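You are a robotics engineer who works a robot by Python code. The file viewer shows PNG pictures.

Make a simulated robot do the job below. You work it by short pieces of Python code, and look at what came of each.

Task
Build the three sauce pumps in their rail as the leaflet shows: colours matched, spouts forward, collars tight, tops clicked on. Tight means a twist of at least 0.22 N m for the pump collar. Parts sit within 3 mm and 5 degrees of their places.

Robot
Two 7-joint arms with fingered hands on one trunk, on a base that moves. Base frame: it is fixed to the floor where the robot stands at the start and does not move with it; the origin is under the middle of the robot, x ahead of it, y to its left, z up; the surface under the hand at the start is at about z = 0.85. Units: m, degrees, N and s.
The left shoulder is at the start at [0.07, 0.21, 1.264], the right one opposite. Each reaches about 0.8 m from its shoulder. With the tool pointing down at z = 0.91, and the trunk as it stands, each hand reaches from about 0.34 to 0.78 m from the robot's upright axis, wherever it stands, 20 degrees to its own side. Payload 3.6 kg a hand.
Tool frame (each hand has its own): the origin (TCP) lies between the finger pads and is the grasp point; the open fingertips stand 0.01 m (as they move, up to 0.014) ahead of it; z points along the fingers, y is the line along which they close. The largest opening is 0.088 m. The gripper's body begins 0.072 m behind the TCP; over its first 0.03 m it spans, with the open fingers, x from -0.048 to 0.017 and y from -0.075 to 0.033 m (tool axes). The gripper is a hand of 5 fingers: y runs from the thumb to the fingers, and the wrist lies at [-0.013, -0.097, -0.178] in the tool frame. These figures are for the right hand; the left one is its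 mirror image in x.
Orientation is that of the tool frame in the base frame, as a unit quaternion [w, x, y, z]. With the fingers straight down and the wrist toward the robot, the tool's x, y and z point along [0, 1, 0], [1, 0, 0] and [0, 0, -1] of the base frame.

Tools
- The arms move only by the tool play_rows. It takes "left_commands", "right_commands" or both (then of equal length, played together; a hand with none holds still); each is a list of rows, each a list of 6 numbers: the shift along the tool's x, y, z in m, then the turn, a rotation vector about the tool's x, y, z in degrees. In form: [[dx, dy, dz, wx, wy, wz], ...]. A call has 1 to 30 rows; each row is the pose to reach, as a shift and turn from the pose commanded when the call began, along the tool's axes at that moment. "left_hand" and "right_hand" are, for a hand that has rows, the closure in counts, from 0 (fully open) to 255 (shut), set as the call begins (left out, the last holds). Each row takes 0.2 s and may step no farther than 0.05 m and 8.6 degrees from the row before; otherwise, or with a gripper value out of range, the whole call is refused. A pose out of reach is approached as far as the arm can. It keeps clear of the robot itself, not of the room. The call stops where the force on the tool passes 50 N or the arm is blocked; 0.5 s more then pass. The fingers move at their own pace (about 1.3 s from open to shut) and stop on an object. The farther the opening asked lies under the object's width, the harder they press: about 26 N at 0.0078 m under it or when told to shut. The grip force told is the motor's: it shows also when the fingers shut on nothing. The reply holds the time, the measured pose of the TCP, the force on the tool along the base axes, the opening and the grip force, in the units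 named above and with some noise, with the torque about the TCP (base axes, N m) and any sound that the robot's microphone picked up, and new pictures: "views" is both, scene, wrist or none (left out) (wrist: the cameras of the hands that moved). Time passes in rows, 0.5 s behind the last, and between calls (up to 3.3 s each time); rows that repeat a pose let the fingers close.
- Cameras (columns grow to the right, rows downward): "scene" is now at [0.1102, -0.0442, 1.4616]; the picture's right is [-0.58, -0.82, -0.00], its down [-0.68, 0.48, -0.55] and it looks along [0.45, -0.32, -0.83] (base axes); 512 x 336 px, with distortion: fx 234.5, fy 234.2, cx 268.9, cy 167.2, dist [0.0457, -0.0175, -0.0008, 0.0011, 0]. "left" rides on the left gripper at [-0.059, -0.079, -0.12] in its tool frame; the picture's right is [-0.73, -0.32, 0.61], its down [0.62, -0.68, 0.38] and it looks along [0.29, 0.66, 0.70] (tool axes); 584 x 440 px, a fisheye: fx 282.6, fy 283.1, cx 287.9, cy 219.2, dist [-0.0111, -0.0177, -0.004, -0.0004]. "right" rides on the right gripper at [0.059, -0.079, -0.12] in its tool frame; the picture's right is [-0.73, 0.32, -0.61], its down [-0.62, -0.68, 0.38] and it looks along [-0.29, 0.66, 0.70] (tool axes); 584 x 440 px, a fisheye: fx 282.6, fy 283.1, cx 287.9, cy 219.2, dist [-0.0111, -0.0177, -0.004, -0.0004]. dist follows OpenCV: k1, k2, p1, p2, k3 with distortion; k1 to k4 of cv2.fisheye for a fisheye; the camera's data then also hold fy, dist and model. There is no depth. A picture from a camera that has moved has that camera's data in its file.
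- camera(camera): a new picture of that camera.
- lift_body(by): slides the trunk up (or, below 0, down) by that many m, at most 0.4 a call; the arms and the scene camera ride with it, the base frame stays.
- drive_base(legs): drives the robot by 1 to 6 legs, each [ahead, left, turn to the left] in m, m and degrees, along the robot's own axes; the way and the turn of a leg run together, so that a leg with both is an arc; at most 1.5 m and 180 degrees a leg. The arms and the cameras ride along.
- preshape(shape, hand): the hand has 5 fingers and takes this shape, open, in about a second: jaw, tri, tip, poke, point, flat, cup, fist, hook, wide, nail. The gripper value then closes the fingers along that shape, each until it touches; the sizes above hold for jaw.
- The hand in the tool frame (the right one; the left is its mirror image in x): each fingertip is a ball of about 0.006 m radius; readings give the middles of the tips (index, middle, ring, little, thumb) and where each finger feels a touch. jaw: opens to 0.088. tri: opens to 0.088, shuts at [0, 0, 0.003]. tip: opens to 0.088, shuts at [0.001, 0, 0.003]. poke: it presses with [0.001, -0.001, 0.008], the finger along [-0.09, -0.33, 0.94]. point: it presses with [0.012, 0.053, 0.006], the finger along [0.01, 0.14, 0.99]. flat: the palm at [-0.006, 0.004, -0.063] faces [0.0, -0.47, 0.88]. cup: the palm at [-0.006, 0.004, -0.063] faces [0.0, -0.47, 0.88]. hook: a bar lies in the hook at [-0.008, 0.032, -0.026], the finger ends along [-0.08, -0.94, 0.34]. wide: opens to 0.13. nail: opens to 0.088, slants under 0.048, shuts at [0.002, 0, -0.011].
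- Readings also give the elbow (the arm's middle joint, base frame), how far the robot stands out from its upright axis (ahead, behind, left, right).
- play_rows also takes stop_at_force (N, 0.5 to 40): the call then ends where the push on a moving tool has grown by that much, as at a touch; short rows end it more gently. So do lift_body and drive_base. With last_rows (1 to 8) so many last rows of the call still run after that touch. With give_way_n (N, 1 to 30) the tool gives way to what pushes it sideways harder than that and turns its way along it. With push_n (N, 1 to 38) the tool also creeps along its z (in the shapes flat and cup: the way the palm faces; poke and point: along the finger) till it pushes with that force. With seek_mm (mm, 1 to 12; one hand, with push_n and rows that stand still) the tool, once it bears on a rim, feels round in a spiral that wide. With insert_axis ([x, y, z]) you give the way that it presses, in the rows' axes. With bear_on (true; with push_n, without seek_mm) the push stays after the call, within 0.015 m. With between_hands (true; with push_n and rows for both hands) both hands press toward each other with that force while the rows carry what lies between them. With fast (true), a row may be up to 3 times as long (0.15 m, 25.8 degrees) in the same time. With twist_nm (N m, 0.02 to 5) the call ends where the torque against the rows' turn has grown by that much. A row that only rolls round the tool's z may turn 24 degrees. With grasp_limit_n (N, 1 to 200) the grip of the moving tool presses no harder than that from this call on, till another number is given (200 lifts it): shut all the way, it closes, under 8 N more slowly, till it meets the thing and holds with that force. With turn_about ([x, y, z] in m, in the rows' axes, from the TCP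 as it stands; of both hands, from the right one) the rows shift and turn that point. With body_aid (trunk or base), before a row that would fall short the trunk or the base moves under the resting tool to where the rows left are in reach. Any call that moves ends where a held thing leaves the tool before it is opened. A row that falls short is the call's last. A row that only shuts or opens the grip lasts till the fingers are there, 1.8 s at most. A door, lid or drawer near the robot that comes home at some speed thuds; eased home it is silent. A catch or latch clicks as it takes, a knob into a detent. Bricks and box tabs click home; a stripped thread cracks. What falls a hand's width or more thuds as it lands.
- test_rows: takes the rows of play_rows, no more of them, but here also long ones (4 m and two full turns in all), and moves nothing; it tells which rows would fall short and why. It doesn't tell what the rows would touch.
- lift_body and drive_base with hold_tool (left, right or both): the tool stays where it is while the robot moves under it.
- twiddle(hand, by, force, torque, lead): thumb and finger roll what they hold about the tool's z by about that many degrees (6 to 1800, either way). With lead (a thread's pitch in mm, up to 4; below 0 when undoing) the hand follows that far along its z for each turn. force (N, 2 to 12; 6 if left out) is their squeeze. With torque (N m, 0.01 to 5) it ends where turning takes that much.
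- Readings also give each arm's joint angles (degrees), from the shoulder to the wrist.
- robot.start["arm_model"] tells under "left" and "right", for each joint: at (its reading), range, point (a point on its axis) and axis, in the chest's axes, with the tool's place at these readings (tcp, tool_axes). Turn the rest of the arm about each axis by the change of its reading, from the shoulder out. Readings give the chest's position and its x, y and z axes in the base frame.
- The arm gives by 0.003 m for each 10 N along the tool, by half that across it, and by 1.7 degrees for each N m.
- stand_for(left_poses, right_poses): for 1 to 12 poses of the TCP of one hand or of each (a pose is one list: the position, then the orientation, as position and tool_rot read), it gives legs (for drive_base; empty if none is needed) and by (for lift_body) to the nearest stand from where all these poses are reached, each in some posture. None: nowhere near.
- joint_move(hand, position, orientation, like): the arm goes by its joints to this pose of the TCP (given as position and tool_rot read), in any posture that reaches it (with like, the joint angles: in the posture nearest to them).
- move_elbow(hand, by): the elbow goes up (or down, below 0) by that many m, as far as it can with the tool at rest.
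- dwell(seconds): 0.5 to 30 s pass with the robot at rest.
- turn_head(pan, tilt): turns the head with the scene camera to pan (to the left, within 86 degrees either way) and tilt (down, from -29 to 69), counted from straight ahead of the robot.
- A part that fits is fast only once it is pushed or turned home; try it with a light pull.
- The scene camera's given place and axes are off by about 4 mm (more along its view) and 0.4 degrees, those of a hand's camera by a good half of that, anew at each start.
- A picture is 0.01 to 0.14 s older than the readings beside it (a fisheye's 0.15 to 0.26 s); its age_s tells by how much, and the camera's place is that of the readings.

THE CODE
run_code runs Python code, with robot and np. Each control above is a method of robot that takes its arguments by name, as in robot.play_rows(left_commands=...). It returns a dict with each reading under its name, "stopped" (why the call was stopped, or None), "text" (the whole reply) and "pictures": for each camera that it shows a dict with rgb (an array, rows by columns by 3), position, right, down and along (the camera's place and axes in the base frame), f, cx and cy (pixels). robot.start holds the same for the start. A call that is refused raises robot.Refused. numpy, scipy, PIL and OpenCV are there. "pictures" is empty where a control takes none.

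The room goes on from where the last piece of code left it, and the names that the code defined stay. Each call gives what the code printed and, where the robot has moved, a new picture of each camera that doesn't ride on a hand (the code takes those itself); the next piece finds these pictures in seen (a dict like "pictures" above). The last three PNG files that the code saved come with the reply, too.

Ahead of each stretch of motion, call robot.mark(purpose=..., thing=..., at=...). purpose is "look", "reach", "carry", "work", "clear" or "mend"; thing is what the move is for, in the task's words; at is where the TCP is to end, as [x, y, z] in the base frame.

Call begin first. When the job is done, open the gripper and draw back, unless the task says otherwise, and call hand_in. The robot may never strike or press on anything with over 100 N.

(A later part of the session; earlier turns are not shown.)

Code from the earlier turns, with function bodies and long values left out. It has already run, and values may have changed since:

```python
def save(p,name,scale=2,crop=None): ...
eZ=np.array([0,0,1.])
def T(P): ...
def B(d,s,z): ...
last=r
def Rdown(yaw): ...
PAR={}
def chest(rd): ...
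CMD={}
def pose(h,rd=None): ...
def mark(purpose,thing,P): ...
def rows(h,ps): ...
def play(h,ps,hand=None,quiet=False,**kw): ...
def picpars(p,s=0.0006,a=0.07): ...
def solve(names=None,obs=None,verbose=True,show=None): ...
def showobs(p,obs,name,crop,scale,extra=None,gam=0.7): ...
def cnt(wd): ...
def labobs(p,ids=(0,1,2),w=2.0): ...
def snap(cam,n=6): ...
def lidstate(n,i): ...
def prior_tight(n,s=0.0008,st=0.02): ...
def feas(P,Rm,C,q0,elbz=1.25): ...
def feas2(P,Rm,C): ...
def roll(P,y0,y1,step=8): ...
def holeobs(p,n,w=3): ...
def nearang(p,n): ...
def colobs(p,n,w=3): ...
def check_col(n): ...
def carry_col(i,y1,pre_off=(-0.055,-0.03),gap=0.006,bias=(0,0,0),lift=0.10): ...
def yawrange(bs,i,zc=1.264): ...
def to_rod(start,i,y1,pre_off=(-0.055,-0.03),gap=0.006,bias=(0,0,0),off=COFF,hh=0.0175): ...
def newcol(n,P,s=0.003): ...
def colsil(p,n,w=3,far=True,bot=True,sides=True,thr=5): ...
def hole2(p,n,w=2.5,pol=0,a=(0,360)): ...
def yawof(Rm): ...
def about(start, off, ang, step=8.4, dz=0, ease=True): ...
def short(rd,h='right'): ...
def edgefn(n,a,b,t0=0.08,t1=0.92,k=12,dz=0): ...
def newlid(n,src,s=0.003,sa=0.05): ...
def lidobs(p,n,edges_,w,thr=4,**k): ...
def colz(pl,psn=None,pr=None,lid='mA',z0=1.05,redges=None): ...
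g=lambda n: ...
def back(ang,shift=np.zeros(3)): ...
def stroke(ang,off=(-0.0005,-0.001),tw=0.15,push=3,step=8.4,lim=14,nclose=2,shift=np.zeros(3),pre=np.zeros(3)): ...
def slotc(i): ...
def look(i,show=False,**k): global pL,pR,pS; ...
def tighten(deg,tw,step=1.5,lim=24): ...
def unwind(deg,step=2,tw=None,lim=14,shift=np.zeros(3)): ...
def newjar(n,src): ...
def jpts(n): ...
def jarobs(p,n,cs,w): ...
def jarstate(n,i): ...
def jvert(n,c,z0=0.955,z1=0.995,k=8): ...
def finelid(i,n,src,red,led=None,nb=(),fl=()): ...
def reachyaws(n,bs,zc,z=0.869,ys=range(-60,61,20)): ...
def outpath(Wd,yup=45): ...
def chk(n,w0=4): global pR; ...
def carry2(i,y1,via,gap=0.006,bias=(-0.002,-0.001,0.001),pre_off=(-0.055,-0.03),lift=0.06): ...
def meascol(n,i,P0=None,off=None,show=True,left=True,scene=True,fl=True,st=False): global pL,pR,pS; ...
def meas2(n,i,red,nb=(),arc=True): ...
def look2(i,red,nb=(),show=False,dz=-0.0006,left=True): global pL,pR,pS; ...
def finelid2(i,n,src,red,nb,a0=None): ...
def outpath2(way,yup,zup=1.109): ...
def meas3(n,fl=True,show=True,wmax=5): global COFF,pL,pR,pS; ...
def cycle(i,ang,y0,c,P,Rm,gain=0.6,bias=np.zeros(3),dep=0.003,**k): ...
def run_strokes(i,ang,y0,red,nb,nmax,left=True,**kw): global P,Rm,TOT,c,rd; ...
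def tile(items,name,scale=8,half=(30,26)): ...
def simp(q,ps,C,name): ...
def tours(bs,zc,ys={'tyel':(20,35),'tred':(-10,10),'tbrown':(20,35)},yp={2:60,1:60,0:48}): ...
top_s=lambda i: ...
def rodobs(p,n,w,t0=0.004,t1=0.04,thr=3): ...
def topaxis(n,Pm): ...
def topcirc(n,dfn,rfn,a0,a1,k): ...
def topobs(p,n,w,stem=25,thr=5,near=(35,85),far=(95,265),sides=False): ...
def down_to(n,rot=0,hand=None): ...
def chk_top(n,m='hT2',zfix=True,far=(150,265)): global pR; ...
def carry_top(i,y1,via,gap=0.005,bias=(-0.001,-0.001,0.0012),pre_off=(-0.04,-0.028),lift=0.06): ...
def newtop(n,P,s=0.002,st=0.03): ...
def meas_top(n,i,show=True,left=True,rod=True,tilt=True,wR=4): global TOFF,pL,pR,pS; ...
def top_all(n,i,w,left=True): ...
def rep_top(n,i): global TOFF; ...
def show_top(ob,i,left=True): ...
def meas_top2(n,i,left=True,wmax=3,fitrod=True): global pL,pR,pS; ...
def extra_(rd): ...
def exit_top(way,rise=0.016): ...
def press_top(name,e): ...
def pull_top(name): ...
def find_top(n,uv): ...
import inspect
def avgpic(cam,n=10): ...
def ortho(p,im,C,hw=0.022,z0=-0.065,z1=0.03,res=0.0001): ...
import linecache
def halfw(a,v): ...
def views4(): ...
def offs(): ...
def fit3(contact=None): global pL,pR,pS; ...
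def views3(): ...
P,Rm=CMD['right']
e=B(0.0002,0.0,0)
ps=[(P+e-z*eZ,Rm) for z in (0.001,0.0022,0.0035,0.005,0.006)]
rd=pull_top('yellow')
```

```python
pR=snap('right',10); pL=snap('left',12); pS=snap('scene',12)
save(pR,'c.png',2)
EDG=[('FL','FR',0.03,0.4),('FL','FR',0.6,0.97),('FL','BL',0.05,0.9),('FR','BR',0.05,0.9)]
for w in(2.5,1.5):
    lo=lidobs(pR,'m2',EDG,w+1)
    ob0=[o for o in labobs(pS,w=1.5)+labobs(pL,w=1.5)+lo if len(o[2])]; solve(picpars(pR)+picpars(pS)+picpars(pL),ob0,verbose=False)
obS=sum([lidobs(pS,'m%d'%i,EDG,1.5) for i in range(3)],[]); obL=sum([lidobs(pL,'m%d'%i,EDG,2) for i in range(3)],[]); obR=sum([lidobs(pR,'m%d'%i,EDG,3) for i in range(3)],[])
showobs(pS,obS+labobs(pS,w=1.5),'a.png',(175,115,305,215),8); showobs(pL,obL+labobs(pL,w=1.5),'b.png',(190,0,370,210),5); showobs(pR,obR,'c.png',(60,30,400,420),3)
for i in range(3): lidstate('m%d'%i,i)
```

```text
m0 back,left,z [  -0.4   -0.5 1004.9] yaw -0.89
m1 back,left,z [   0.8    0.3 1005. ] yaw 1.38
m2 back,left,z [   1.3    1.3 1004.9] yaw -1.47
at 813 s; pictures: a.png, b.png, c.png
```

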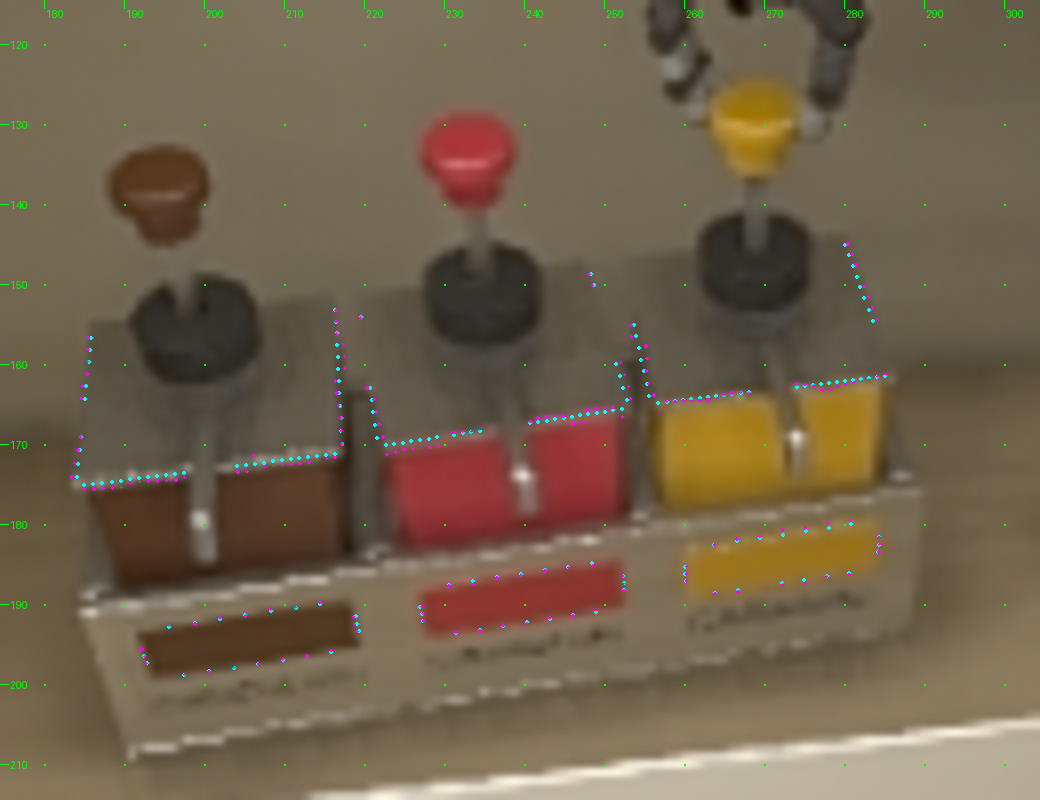

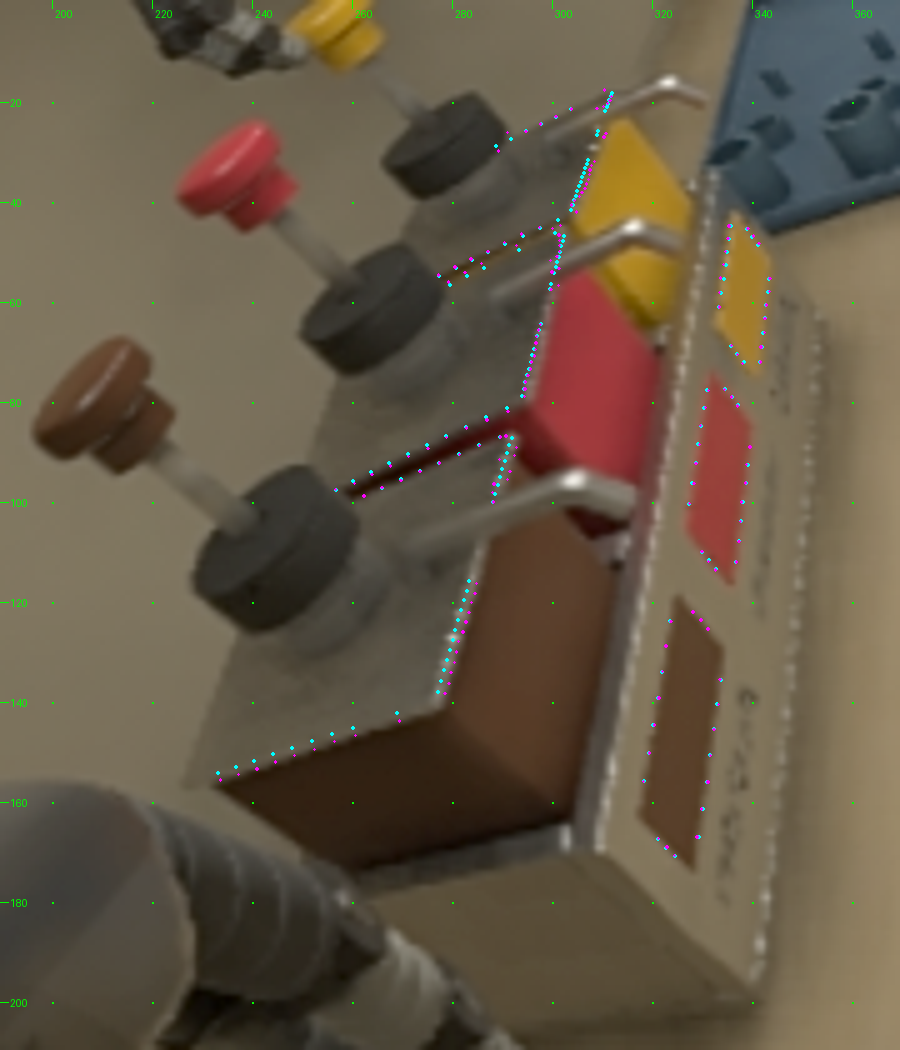

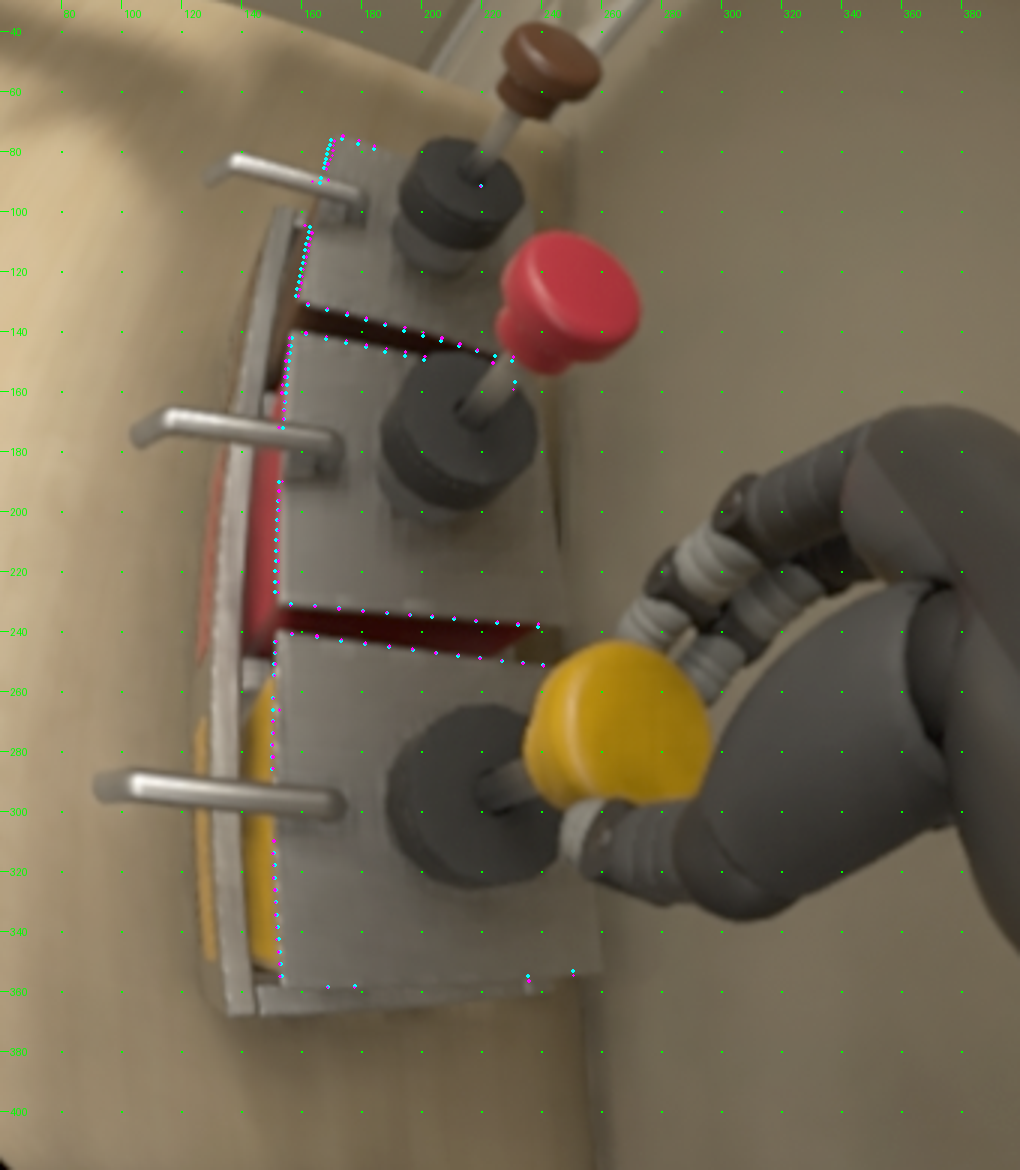

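```python
P,Rm=CMD['right']
P2=P-0.0022*eZ
sv=CMD['right']; CMD['right']=(P2,Rm)
ps_exit=exit_top([(B(0.66,-0.28,1.10),Rdown(52)),(B(0.56,-0.43,1.06),Rdown(35))]); CMD['right']=sv
simp(np.array(last['right_joint angles']),ps_exit,chest(last),'exit')
tr=robot.test_rows(right_commands=rows('right',ps_exit)); print(tr['text'][:200])
assert 'every row is in reach' in tr['text']
mark('work','set the yellow top back down after the pull',P2)
rd=play('right',[(P2,Rm)],quiet=True); short(rd)
mark('clear','let go of the yellow top and draw back',ps_exit[-1][0])
rd=play('right',ps_exit,cnt(0.048)); print(extra_(rd))
```

```text
exit 15 err 0.0 end [ 73.  99. -84. 102. 103. -43. -20.] margin [ 84.  48.  63.  42.  61.  16. 132.] min|q6| 43.0 maxstep 10.0 {'shelf': (0.018, 'wrist'), 'leaf': (0.11, 'cam'), 'wall': (0.071, 'fing')}
every row is in reach
right fingertips at the last pose, as now bent (base frame): [[0.363, -0.604, 1.056], [0.365, -0.619, 1.056], [0.348, -0.636, 1.115], [0.348, -0.646, 1.119], [0.326, -0.62, 1.057
t=813.6 stop=None pos=[ 0.7416 -0.1796  1.1075] yaw=60.0 z=[-0.004  0.    -1.   ] F=[-0.6  0.9  0.6] M=[ 0.04 -0.    0.03] w=0.0261 ff=11.1 q=[84.7, 41.0, -77.2, 49.3, 103.3, -64.3, -39.0] (0.03, 'wrist') []
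t=818.6 stop=None right pos=[ 0.5576 -0.4315  1.0598] y=[ 0.82   0.573 -0.005] z=[-0.006 -0.    -1.   ] F=[ 0.2 -0.6  0.7] M=[0.01 0.02 0.04] w=0.047 ff=0.1
   q [70.4, 99.8, -82.0, 103.0, 102.8, -42.9, -19.7] elbow [ 0.206 -0.575  1.298] chest [-0.0361 -0.0903  1.2864] {'shelf': (0.07, 'wrist'), 'leaf': (0.129, 'cam'), 'wall': (0.246, 'fing')}
    {"right joints allow a turn about the tool's z of": [70.0, -60.0]}
   meas-cmd [-0.0024 -0.0015 -0.0002] [-0.02  0.36 -0.07]
[]
at 819 s; pictures: scene
```

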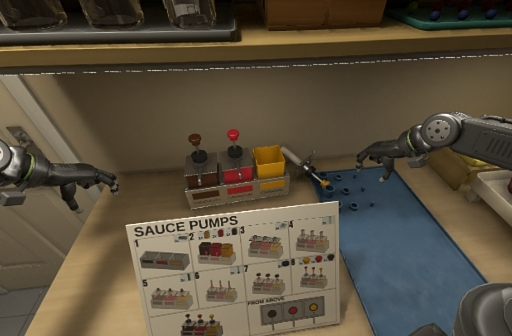

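```python
print(rd['text'])
pR=snap('right',10); pL=snap('left',12); pS=snap('scene',12)
save(pS,'a.png',6,(200,110,400,230)); save(pR,'b.png',2); save(pL,'c.png',2)
```

```text
t: 818.6
left_position: [0.5971, 0.0143, 1.0724]
left_tool_rot: [0.002, 0.987, 0.161, -0.003]
left_wrist_force: [0.6, -0.2, 0.8]
left_wrist_torque: [0.0, 0.01, -0.04]
left_width: 0.0606
left_finger_force: 0.2
left_shape: tri
left_fingertips: [[-0.0068, 0.0358, 0.0032], [0.0067, 0.0356, 0.0041], [0.0203, -0.0055, -0.0457], [0.0296, -0.007, -0.0521], [-0.0003, -0.0363, 0.0029]]
left_joint angles: [85.6, 37.9, -88.8, 68.2, 112.3, -58.5, -43.8]
left_elbow: [0.3208, 0.2574, 1.2665]
right_position: [0.3447, -0.6151, 1.0598]
right_tool_rot: [-0.003, 0.63, 0.777, -0.001]
right_wrist_force: [0.0, -0.6, 0.7]
right_wrist_torque: [0.02, 0.01, 0.04]
right_width: 0.047
right_finger_force: 0.1
right_shape: tri
right_fingertips: [[0.0076, 0.0303, 0.0029], [-0.0073, 0.03, 0.0033], [-0.0217, -0.0058, -0.0464], [-0.0301, -0.006, -0.0523], [-0.0005, -0.0307, 0.0025]]
right_joint angles: [70.4, 99.8, -82.0, 103.0, 102.8, -42.9, -19.7]
right_elbow: [-0.0349, -0.6101, 1.2977]
right joints allow a turn about the tool's z of: [70.0, -60.0]
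trunk travel left (down, up): [-0.822, 0.118]
robot x, y, heading: [-0.0406, -0.0895, -4.9]
stands out: [0.68, 0.267, 0.439, 0.59]
chest position: [-0.0361, -0.0903, 1.2864]
chest axes: [[0.9963, -0.0863, -0.0025], [0.0863, 0.9963, 0.001], [0.0024, -0.0012, 1.0]]
head pan, tilt: [-26.1, 42.0]
at 819 s; pictures: a.png, b.png, c.png
```

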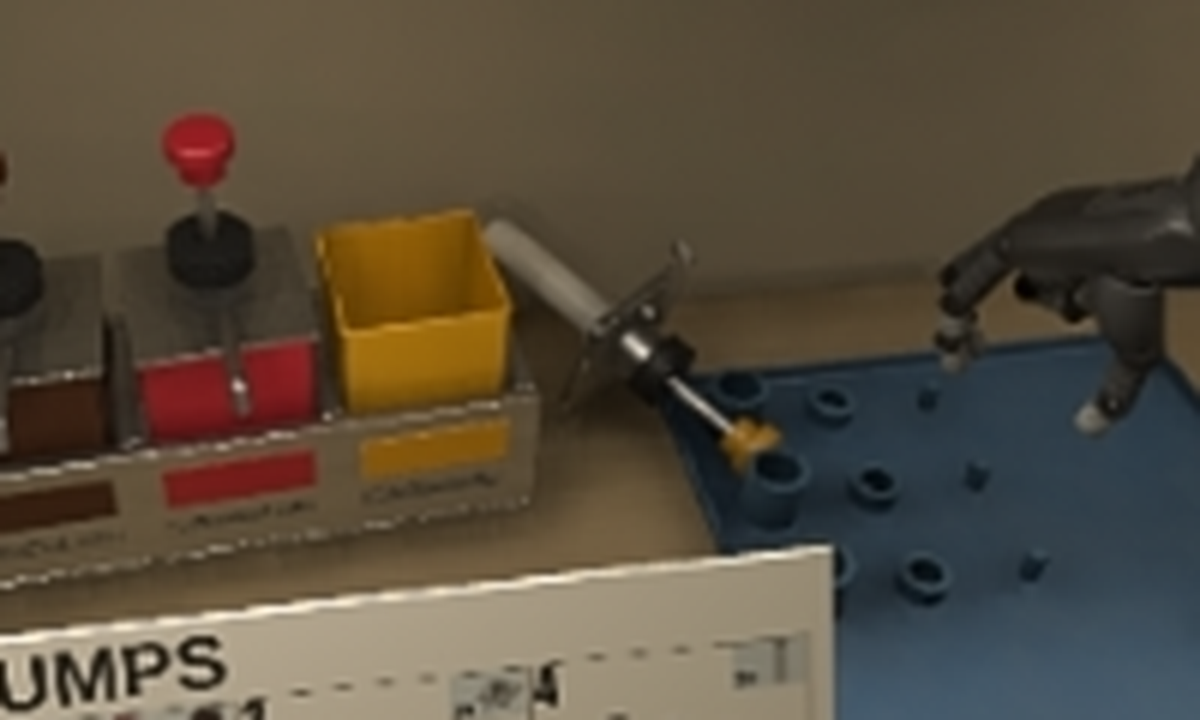

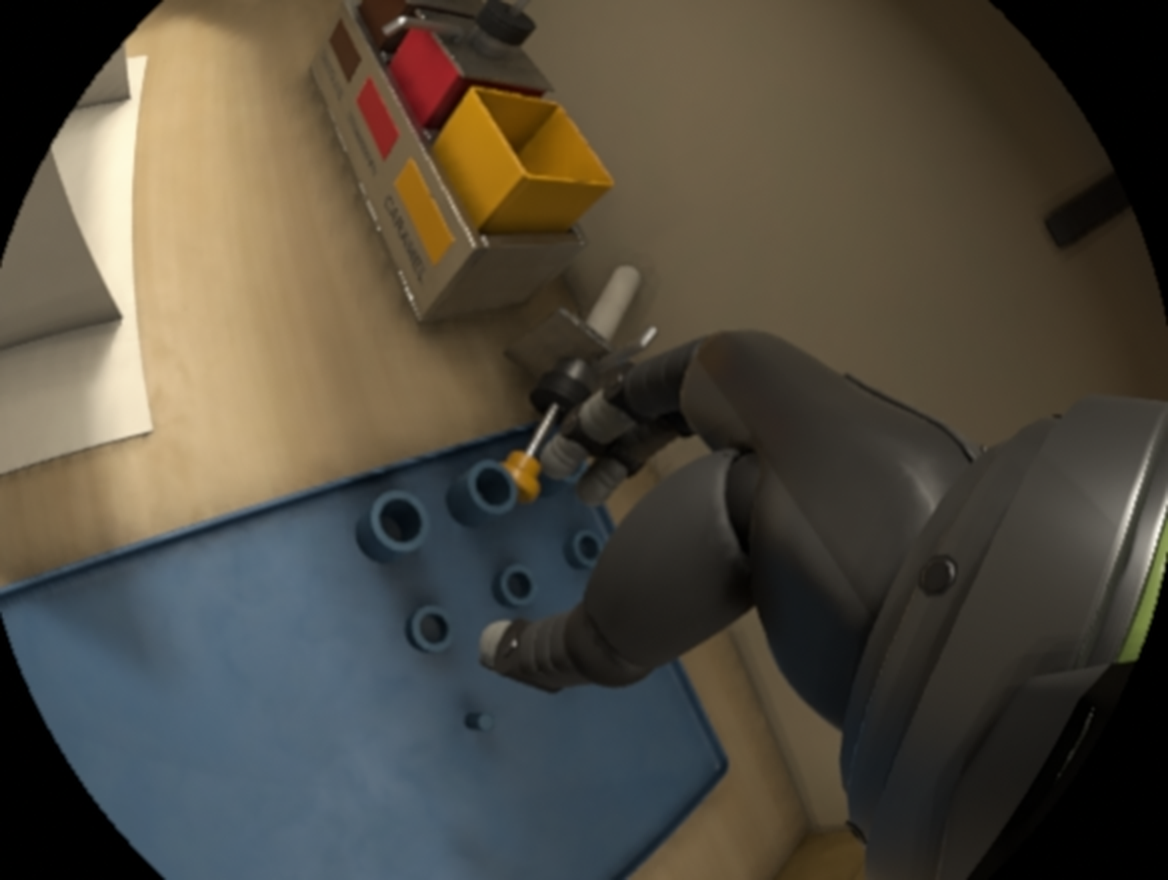

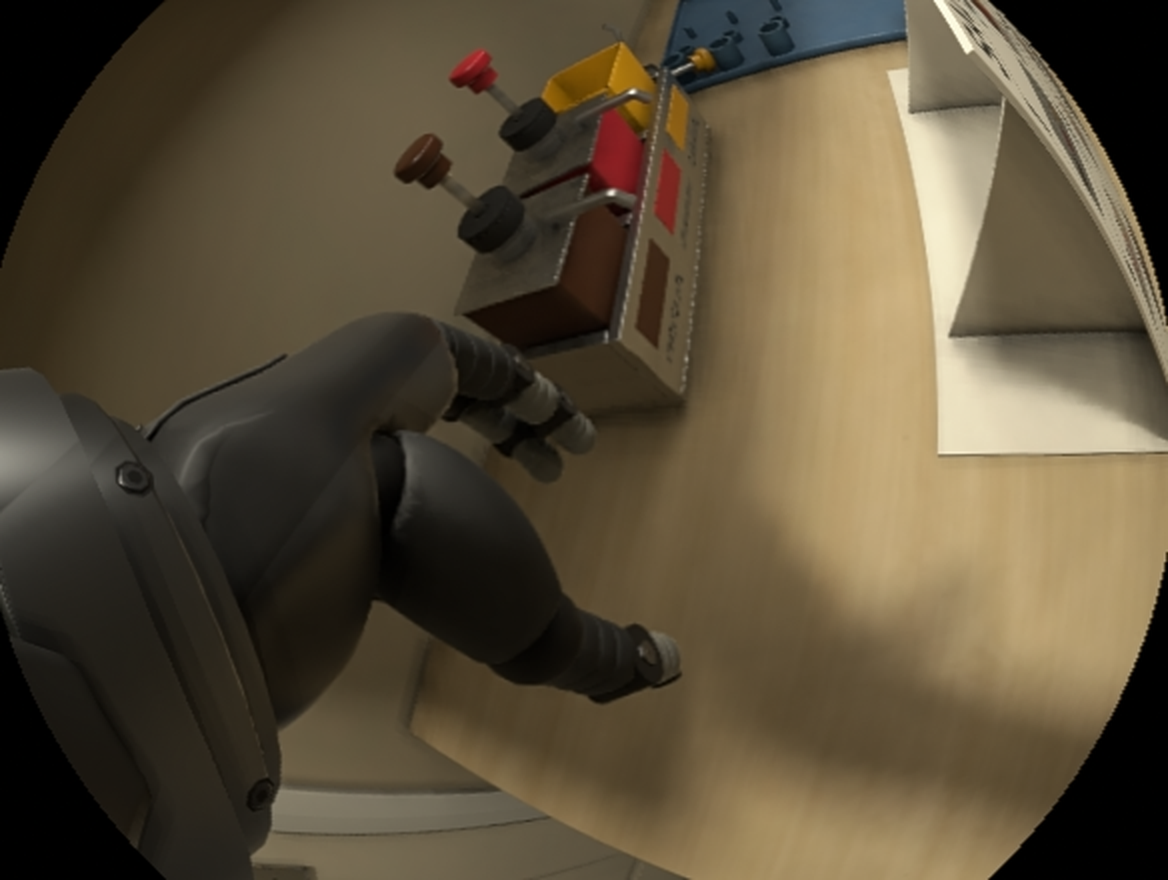

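```python
keys=[k for k in PAR if not k.startswith(('R_','L_','S_'))]
import re,collections
G=collections.defaultdict(dict)
for k in keys:
    a,_,b=k.partition('.'); G[a][b]=round(float(PAR[k]),4)
print(list(G.keys()))
for a in ['rail','lid','jar','cyl','col','pl','top','neck','m2','m1','m0','sp','cam','lab']:
    if a in G: print(a,G[a])
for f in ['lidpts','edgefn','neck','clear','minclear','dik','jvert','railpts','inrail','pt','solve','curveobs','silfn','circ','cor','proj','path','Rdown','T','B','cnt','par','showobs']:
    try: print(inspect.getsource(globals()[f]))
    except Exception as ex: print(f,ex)
```

```text
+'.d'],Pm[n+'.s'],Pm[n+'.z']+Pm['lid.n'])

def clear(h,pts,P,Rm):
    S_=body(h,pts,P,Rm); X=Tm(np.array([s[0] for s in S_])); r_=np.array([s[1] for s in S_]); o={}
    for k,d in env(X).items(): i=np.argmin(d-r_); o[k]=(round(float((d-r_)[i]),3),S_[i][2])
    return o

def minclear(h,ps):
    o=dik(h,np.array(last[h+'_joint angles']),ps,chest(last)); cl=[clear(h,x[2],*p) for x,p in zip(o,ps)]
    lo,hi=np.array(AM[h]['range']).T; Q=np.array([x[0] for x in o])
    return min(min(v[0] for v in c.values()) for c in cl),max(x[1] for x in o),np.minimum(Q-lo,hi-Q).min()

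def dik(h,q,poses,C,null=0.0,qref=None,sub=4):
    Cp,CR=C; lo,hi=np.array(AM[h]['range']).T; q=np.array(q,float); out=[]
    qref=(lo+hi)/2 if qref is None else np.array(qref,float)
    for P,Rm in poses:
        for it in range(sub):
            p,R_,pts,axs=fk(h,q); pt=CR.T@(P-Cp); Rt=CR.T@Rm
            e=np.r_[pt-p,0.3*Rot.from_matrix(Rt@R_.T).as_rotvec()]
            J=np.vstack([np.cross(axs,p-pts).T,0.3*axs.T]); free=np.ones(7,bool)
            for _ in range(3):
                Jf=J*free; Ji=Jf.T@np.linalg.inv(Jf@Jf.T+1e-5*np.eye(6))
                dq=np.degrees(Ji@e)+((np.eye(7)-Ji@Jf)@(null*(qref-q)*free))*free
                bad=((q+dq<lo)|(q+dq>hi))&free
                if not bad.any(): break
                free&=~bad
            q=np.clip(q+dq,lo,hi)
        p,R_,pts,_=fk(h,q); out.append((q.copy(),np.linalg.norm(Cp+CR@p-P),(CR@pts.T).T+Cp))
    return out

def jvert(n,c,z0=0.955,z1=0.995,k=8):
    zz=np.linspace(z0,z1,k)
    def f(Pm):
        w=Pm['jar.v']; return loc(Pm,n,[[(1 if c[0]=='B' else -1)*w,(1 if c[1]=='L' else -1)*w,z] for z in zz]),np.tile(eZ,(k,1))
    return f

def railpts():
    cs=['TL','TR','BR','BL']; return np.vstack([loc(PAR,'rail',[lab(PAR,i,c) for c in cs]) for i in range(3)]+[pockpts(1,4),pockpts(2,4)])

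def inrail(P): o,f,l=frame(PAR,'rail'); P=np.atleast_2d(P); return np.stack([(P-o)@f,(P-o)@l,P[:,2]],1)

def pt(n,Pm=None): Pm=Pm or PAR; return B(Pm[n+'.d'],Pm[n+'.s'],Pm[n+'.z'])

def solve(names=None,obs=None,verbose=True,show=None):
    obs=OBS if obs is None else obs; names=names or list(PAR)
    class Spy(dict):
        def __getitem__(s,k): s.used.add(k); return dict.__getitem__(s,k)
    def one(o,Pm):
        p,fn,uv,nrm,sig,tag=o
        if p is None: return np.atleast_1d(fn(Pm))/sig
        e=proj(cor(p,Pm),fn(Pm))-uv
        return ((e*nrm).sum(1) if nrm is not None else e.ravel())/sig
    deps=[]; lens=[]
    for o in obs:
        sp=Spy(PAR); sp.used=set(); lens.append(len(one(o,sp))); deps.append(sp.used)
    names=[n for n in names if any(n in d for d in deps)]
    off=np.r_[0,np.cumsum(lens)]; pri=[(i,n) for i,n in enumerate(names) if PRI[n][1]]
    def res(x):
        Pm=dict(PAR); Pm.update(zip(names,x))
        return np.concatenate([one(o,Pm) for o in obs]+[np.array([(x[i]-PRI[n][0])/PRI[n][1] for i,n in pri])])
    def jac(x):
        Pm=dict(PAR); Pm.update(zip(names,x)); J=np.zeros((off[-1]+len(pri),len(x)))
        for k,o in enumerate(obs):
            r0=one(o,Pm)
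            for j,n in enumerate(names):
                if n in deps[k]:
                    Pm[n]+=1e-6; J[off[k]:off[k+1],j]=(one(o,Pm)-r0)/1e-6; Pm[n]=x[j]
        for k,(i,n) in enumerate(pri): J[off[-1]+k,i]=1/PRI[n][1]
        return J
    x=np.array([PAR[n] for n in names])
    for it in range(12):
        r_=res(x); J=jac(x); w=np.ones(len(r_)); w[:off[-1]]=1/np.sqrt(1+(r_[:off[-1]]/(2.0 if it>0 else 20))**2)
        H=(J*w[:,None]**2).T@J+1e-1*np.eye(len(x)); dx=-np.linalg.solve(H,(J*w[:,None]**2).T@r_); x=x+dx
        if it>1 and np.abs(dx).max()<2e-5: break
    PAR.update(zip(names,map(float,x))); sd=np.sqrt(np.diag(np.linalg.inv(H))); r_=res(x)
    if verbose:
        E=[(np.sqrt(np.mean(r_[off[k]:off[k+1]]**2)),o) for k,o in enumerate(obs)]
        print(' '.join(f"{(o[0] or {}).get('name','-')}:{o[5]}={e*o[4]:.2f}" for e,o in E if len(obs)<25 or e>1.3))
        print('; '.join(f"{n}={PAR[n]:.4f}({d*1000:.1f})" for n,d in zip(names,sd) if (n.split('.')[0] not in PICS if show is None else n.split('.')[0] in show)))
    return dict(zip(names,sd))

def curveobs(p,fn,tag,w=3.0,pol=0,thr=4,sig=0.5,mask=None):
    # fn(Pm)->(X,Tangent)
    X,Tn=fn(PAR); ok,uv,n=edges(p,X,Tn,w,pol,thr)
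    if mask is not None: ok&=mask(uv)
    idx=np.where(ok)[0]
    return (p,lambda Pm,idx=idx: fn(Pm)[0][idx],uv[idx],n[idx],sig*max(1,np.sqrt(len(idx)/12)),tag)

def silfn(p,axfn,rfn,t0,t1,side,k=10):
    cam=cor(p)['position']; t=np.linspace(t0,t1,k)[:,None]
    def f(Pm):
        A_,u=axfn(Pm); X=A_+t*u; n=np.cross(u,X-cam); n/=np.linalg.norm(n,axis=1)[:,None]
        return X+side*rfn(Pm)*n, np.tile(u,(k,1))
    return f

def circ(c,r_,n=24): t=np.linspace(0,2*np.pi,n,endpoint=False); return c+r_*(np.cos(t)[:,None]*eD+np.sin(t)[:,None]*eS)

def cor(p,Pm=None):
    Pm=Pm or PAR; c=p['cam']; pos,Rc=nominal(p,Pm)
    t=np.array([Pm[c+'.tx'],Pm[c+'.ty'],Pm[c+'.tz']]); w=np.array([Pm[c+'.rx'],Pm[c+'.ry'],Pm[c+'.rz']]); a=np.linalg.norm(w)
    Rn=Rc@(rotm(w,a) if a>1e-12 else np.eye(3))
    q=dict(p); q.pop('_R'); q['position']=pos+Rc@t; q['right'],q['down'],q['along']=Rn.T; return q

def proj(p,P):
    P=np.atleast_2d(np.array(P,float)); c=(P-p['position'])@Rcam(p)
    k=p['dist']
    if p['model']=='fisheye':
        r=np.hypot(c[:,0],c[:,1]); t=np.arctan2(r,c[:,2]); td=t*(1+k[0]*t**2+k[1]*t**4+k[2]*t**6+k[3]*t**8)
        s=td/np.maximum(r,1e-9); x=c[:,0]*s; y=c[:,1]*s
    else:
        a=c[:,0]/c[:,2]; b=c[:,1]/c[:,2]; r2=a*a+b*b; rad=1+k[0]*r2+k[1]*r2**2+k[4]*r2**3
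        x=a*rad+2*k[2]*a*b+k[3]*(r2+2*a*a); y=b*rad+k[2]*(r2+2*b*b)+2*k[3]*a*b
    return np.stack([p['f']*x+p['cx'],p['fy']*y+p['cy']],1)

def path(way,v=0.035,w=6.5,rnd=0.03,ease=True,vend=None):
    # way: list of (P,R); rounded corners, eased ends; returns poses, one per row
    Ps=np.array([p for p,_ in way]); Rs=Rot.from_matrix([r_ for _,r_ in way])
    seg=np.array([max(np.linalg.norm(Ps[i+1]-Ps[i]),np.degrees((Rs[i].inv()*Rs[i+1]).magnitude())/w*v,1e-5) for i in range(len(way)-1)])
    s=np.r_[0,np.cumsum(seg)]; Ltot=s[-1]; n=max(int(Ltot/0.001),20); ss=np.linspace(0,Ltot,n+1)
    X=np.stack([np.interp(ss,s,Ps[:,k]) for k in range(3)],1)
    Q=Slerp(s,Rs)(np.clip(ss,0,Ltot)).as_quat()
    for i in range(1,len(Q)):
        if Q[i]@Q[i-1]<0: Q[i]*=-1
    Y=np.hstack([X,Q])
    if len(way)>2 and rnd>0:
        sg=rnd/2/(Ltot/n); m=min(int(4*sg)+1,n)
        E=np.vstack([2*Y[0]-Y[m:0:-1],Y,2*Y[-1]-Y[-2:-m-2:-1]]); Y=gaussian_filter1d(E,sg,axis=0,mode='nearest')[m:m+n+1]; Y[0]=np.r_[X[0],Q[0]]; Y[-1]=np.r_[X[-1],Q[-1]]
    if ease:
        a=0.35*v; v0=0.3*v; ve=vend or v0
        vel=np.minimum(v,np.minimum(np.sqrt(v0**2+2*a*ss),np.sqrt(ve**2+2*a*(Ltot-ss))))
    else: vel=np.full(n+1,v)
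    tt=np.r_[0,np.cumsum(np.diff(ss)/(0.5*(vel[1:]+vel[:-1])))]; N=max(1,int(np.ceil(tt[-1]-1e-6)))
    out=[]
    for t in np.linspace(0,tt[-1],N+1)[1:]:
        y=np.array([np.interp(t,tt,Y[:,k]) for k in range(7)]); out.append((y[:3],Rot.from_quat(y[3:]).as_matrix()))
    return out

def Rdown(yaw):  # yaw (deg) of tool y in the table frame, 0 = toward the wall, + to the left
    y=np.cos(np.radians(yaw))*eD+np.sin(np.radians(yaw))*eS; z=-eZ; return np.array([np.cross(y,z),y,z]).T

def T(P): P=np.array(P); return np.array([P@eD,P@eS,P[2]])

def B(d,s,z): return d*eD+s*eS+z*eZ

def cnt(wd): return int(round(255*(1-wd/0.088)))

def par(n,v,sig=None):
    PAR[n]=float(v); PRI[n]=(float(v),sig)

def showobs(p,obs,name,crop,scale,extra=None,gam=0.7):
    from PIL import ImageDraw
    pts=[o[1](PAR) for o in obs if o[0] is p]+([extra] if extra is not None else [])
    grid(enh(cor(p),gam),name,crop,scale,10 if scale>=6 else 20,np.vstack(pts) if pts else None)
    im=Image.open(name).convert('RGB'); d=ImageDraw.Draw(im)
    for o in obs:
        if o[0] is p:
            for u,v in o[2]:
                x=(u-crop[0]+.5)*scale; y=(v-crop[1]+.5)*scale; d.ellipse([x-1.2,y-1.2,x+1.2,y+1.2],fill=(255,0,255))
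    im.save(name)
at 819 s; pictures: none, as the robot has not moved
```

```python
print([k for k in G if not re.match(r'[RLS]\d|[RLS]_',k)])
for a in ['rail','lid','jar','cyl','col','pl','top','neck','m2','m1','m0','sp','spr']:
    if a in G: print(a,G[a])
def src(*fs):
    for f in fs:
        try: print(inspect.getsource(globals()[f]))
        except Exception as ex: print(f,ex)
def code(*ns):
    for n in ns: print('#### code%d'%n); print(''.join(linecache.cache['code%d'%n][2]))
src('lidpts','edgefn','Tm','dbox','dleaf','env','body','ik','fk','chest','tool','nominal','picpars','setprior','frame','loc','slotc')
```

```text
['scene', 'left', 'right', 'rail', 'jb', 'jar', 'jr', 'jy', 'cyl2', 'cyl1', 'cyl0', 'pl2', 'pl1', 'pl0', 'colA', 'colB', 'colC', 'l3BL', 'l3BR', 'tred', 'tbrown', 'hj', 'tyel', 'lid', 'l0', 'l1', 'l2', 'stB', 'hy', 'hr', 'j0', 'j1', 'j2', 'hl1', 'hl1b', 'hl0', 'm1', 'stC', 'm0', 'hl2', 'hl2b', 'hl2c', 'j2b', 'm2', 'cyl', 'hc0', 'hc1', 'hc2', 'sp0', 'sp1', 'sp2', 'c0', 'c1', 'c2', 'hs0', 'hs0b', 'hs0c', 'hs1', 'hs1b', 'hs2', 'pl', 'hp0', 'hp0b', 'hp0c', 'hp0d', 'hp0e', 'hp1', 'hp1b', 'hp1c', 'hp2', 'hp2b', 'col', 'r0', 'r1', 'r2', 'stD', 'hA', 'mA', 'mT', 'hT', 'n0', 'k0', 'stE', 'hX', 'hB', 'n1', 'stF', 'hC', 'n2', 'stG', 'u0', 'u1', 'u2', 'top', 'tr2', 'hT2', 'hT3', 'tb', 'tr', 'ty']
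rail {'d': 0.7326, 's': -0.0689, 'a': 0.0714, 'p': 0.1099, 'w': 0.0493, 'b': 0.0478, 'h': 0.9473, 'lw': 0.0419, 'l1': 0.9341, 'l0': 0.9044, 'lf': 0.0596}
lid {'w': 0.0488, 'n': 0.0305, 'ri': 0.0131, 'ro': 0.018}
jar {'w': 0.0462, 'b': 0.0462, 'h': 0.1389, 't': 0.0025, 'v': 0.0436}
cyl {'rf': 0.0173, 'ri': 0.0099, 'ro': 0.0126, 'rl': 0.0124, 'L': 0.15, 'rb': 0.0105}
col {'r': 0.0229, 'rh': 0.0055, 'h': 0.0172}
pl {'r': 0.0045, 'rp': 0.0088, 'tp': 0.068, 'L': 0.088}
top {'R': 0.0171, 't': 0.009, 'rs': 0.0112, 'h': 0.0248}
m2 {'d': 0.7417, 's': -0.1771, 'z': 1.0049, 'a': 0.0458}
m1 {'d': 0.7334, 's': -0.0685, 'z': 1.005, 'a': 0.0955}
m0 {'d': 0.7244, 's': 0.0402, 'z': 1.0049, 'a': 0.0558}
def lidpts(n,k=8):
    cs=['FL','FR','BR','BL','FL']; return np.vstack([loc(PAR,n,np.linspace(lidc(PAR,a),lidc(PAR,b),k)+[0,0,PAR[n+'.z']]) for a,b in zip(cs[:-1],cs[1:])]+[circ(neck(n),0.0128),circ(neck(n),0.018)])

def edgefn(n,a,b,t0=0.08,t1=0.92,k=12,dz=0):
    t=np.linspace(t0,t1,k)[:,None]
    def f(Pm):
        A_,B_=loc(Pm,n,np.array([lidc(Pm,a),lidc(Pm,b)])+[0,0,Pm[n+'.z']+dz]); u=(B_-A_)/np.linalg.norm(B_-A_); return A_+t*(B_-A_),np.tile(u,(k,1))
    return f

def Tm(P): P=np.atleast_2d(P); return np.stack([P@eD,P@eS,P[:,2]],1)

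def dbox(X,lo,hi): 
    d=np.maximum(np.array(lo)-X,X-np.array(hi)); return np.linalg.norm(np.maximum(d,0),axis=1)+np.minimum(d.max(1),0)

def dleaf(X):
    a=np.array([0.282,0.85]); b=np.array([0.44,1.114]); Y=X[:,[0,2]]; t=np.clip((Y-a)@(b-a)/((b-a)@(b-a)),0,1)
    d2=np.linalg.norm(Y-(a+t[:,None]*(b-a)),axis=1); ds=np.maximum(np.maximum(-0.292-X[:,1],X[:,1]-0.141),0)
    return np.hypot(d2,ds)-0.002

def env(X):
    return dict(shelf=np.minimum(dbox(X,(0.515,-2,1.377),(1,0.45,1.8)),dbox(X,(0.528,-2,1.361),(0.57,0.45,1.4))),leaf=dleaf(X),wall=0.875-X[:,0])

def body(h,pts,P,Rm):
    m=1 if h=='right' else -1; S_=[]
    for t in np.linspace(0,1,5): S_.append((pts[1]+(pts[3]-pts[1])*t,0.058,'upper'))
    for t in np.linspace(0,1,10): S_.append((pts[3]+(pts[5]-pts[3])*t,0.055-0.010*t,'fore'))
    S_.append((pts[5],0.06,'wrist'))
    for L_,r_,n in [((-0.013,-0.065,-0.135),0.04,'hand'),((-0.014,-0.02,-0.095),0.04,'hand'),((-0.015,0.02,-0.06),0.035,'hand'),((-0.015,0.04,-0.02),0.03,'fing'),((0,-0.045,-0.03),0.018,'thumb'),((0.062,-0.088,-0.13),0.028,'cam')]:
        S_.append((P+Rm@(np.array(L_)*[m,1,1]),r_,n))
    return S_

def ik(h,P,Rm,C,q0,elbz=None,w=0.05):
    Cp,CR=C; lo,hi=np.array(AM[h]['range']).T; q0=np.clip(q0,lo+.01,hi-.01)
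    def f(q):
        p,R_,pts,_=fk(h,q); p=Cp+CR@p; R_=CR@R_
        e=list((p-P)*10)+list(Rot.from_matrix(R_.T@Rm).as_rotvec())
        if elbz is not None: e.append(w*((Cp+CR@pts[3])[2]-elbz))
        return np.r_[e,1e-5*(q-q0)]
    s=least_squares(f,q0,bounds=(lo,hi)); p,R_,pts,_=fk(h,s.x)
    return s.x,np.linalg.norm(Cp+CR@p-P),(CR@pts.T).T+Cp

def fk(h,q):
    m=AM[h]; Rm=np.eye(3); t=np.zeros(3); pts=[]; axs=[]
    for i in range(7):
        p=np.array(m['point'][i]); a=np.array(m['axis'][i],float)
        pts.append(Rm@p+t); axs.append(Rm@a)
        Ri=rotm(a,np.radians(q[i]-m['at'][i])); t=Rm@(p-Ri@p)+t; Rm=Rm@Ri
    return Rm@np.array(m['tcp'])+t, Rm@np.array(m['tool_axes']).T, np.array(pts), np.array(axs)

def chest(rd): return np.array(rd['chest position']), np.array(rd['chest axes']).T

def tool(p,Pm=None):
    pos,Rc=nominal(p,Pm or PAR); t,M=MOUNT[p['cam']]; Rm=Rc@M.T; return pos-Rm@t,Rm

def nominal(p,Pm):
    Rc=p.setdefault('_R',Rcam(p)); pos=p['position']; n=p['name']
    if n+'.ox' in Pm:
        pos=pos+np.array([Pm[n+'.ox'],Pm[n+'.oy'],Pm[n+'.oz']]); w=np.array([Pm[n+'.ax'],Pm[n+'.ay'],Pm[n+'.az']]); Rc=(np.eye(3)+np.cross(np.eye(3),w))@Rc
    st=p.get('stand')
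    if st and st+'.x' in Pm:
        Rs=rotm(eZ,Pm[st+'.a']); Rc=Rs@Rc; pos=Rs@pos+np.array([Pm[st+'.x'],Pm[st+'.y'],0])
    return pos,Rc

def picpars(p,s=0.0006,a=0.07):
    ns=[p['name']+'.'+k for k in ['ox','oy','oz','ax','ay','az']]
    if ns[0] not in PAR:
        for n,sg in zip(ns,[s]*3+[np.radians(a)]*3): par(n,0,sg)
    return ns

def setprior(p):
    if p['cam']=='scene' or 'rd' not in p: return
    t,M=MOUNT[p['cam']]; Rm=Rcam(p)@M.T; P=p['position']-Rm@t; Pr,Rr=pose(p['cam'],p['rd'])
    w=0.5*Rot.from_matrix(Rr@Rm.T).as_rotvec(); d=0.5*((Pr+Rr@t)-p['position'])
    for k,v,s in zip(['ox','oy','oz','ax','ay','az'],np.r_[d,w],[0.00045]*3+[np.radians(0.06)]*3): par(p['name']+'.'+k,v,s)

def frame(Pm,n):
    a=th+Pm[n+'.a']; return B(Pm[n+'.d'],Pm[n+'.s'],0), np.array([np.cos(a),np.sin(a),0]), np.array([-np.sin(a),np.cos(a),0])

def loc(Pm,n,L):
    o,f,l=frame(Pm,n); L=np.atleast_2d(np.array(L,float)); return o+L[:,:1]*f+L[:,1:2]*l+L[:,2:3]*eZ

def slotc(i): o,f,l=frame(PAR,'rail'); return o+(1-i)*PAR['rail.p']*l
at 819 s; pictures: none, as the robot has not moved
```

```python
pR=snap('right',16); pS=snap('scene',16); pL=snap('left',16)
showobs(pS,[],'a.png',(270,135,345,205),14); showobs(pR,[],'b.png',(235,120,345,265),9); showobs(pL,[],'c.png',(285,0,385,60),11)
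print(T(pR['position']),T(pS['position']),T(pL['position']))
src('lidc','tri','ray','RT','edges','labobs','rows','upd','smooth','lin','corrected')
```

```text
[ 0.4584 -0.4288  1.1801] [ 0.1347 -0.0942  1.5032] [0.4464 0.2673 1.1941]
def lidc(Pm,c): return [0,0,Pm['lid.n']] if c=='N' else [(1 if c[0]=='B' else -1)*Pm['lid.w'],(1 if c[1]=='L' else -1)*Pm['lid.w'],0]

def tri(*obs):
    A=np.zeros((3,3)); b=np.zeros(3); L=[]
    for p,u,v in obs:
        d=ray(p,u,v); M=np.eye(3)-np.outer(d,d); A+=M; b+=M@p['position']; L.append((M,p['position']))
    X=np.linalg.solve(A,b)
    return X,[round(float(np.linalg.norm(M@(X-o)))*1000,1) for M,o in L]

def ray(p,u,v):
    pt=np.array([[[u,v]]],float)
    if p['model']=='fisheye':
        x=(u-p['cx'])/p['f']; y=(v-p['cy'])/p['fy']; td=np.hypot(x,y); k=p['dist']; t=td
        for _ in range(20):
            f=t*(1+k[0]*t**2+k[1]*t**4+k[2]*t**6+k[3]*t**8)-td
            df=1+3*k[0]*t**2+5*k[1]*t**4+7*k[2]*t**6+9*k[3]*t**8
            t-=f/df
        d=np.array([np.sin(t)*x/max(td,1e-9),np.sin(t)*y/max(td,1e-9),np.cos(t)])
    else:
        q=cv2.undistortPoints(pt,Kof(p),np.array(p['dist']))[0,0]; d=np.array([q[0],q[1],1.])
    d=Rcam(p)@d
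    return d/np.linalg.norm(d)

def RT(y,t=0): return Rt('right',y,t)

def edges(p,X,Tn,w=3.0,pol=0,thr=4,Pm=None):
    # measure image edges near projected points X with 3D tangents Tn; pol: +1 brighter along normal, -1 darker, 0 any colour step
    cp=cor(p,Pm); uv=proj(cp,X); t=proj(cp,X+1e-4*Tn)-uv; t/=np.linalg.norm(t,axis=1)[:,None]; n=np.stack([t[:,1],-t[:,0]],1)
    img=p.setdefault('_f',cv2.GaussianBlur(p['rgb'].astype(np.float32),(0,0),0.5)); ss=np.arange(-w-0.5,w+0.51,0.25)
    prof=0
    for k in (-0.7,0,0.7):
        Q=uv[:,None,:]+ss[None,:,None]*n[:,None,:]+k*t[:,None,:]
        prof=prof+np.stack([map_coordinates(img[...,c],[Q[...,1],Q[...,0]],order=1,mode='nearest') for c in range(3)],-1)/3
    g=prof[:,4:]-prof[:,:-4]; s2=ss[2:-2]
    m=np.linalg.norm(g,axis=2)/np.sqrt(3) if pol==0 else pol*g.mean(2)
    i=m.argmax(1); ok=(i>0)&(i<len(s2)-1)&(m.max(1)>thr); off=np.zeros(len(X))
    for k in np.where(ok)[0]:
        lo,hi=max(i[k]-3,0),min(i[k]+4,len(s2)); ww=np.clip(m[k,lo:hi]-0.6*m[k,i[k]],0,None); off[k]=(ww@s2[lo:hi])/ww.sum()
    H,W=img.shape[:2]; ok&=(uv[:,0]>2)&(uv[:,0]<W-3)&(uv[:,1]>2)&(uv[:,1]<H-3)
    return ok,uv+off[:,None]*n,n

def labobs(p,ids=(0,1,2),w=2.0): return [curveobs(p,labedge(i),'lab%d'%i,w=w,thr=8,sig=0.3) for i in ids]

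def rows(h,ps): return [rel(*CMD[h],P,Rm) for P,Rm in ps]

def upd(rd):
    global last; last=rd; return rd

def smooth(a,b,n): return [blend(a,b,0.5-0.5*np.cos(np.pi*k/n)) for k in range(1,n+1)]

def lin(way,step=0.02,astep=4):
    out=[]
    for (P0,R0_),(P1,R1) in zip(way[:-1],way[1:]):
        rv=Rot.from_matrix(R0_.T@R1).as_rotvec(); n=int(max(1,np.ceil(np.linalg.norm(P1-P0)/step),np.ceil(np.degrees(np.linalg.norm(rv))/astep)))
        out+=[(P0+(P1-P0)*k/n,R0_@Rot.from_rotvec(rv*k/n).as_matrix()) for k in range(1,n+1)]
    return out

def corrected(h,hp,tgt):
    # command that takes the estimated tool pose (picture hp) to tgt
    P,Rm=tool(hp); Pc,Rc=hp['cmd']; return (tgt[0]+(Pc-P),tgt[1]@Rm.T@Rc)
at 819 s; pictures: a.png, b.png, c.png
```

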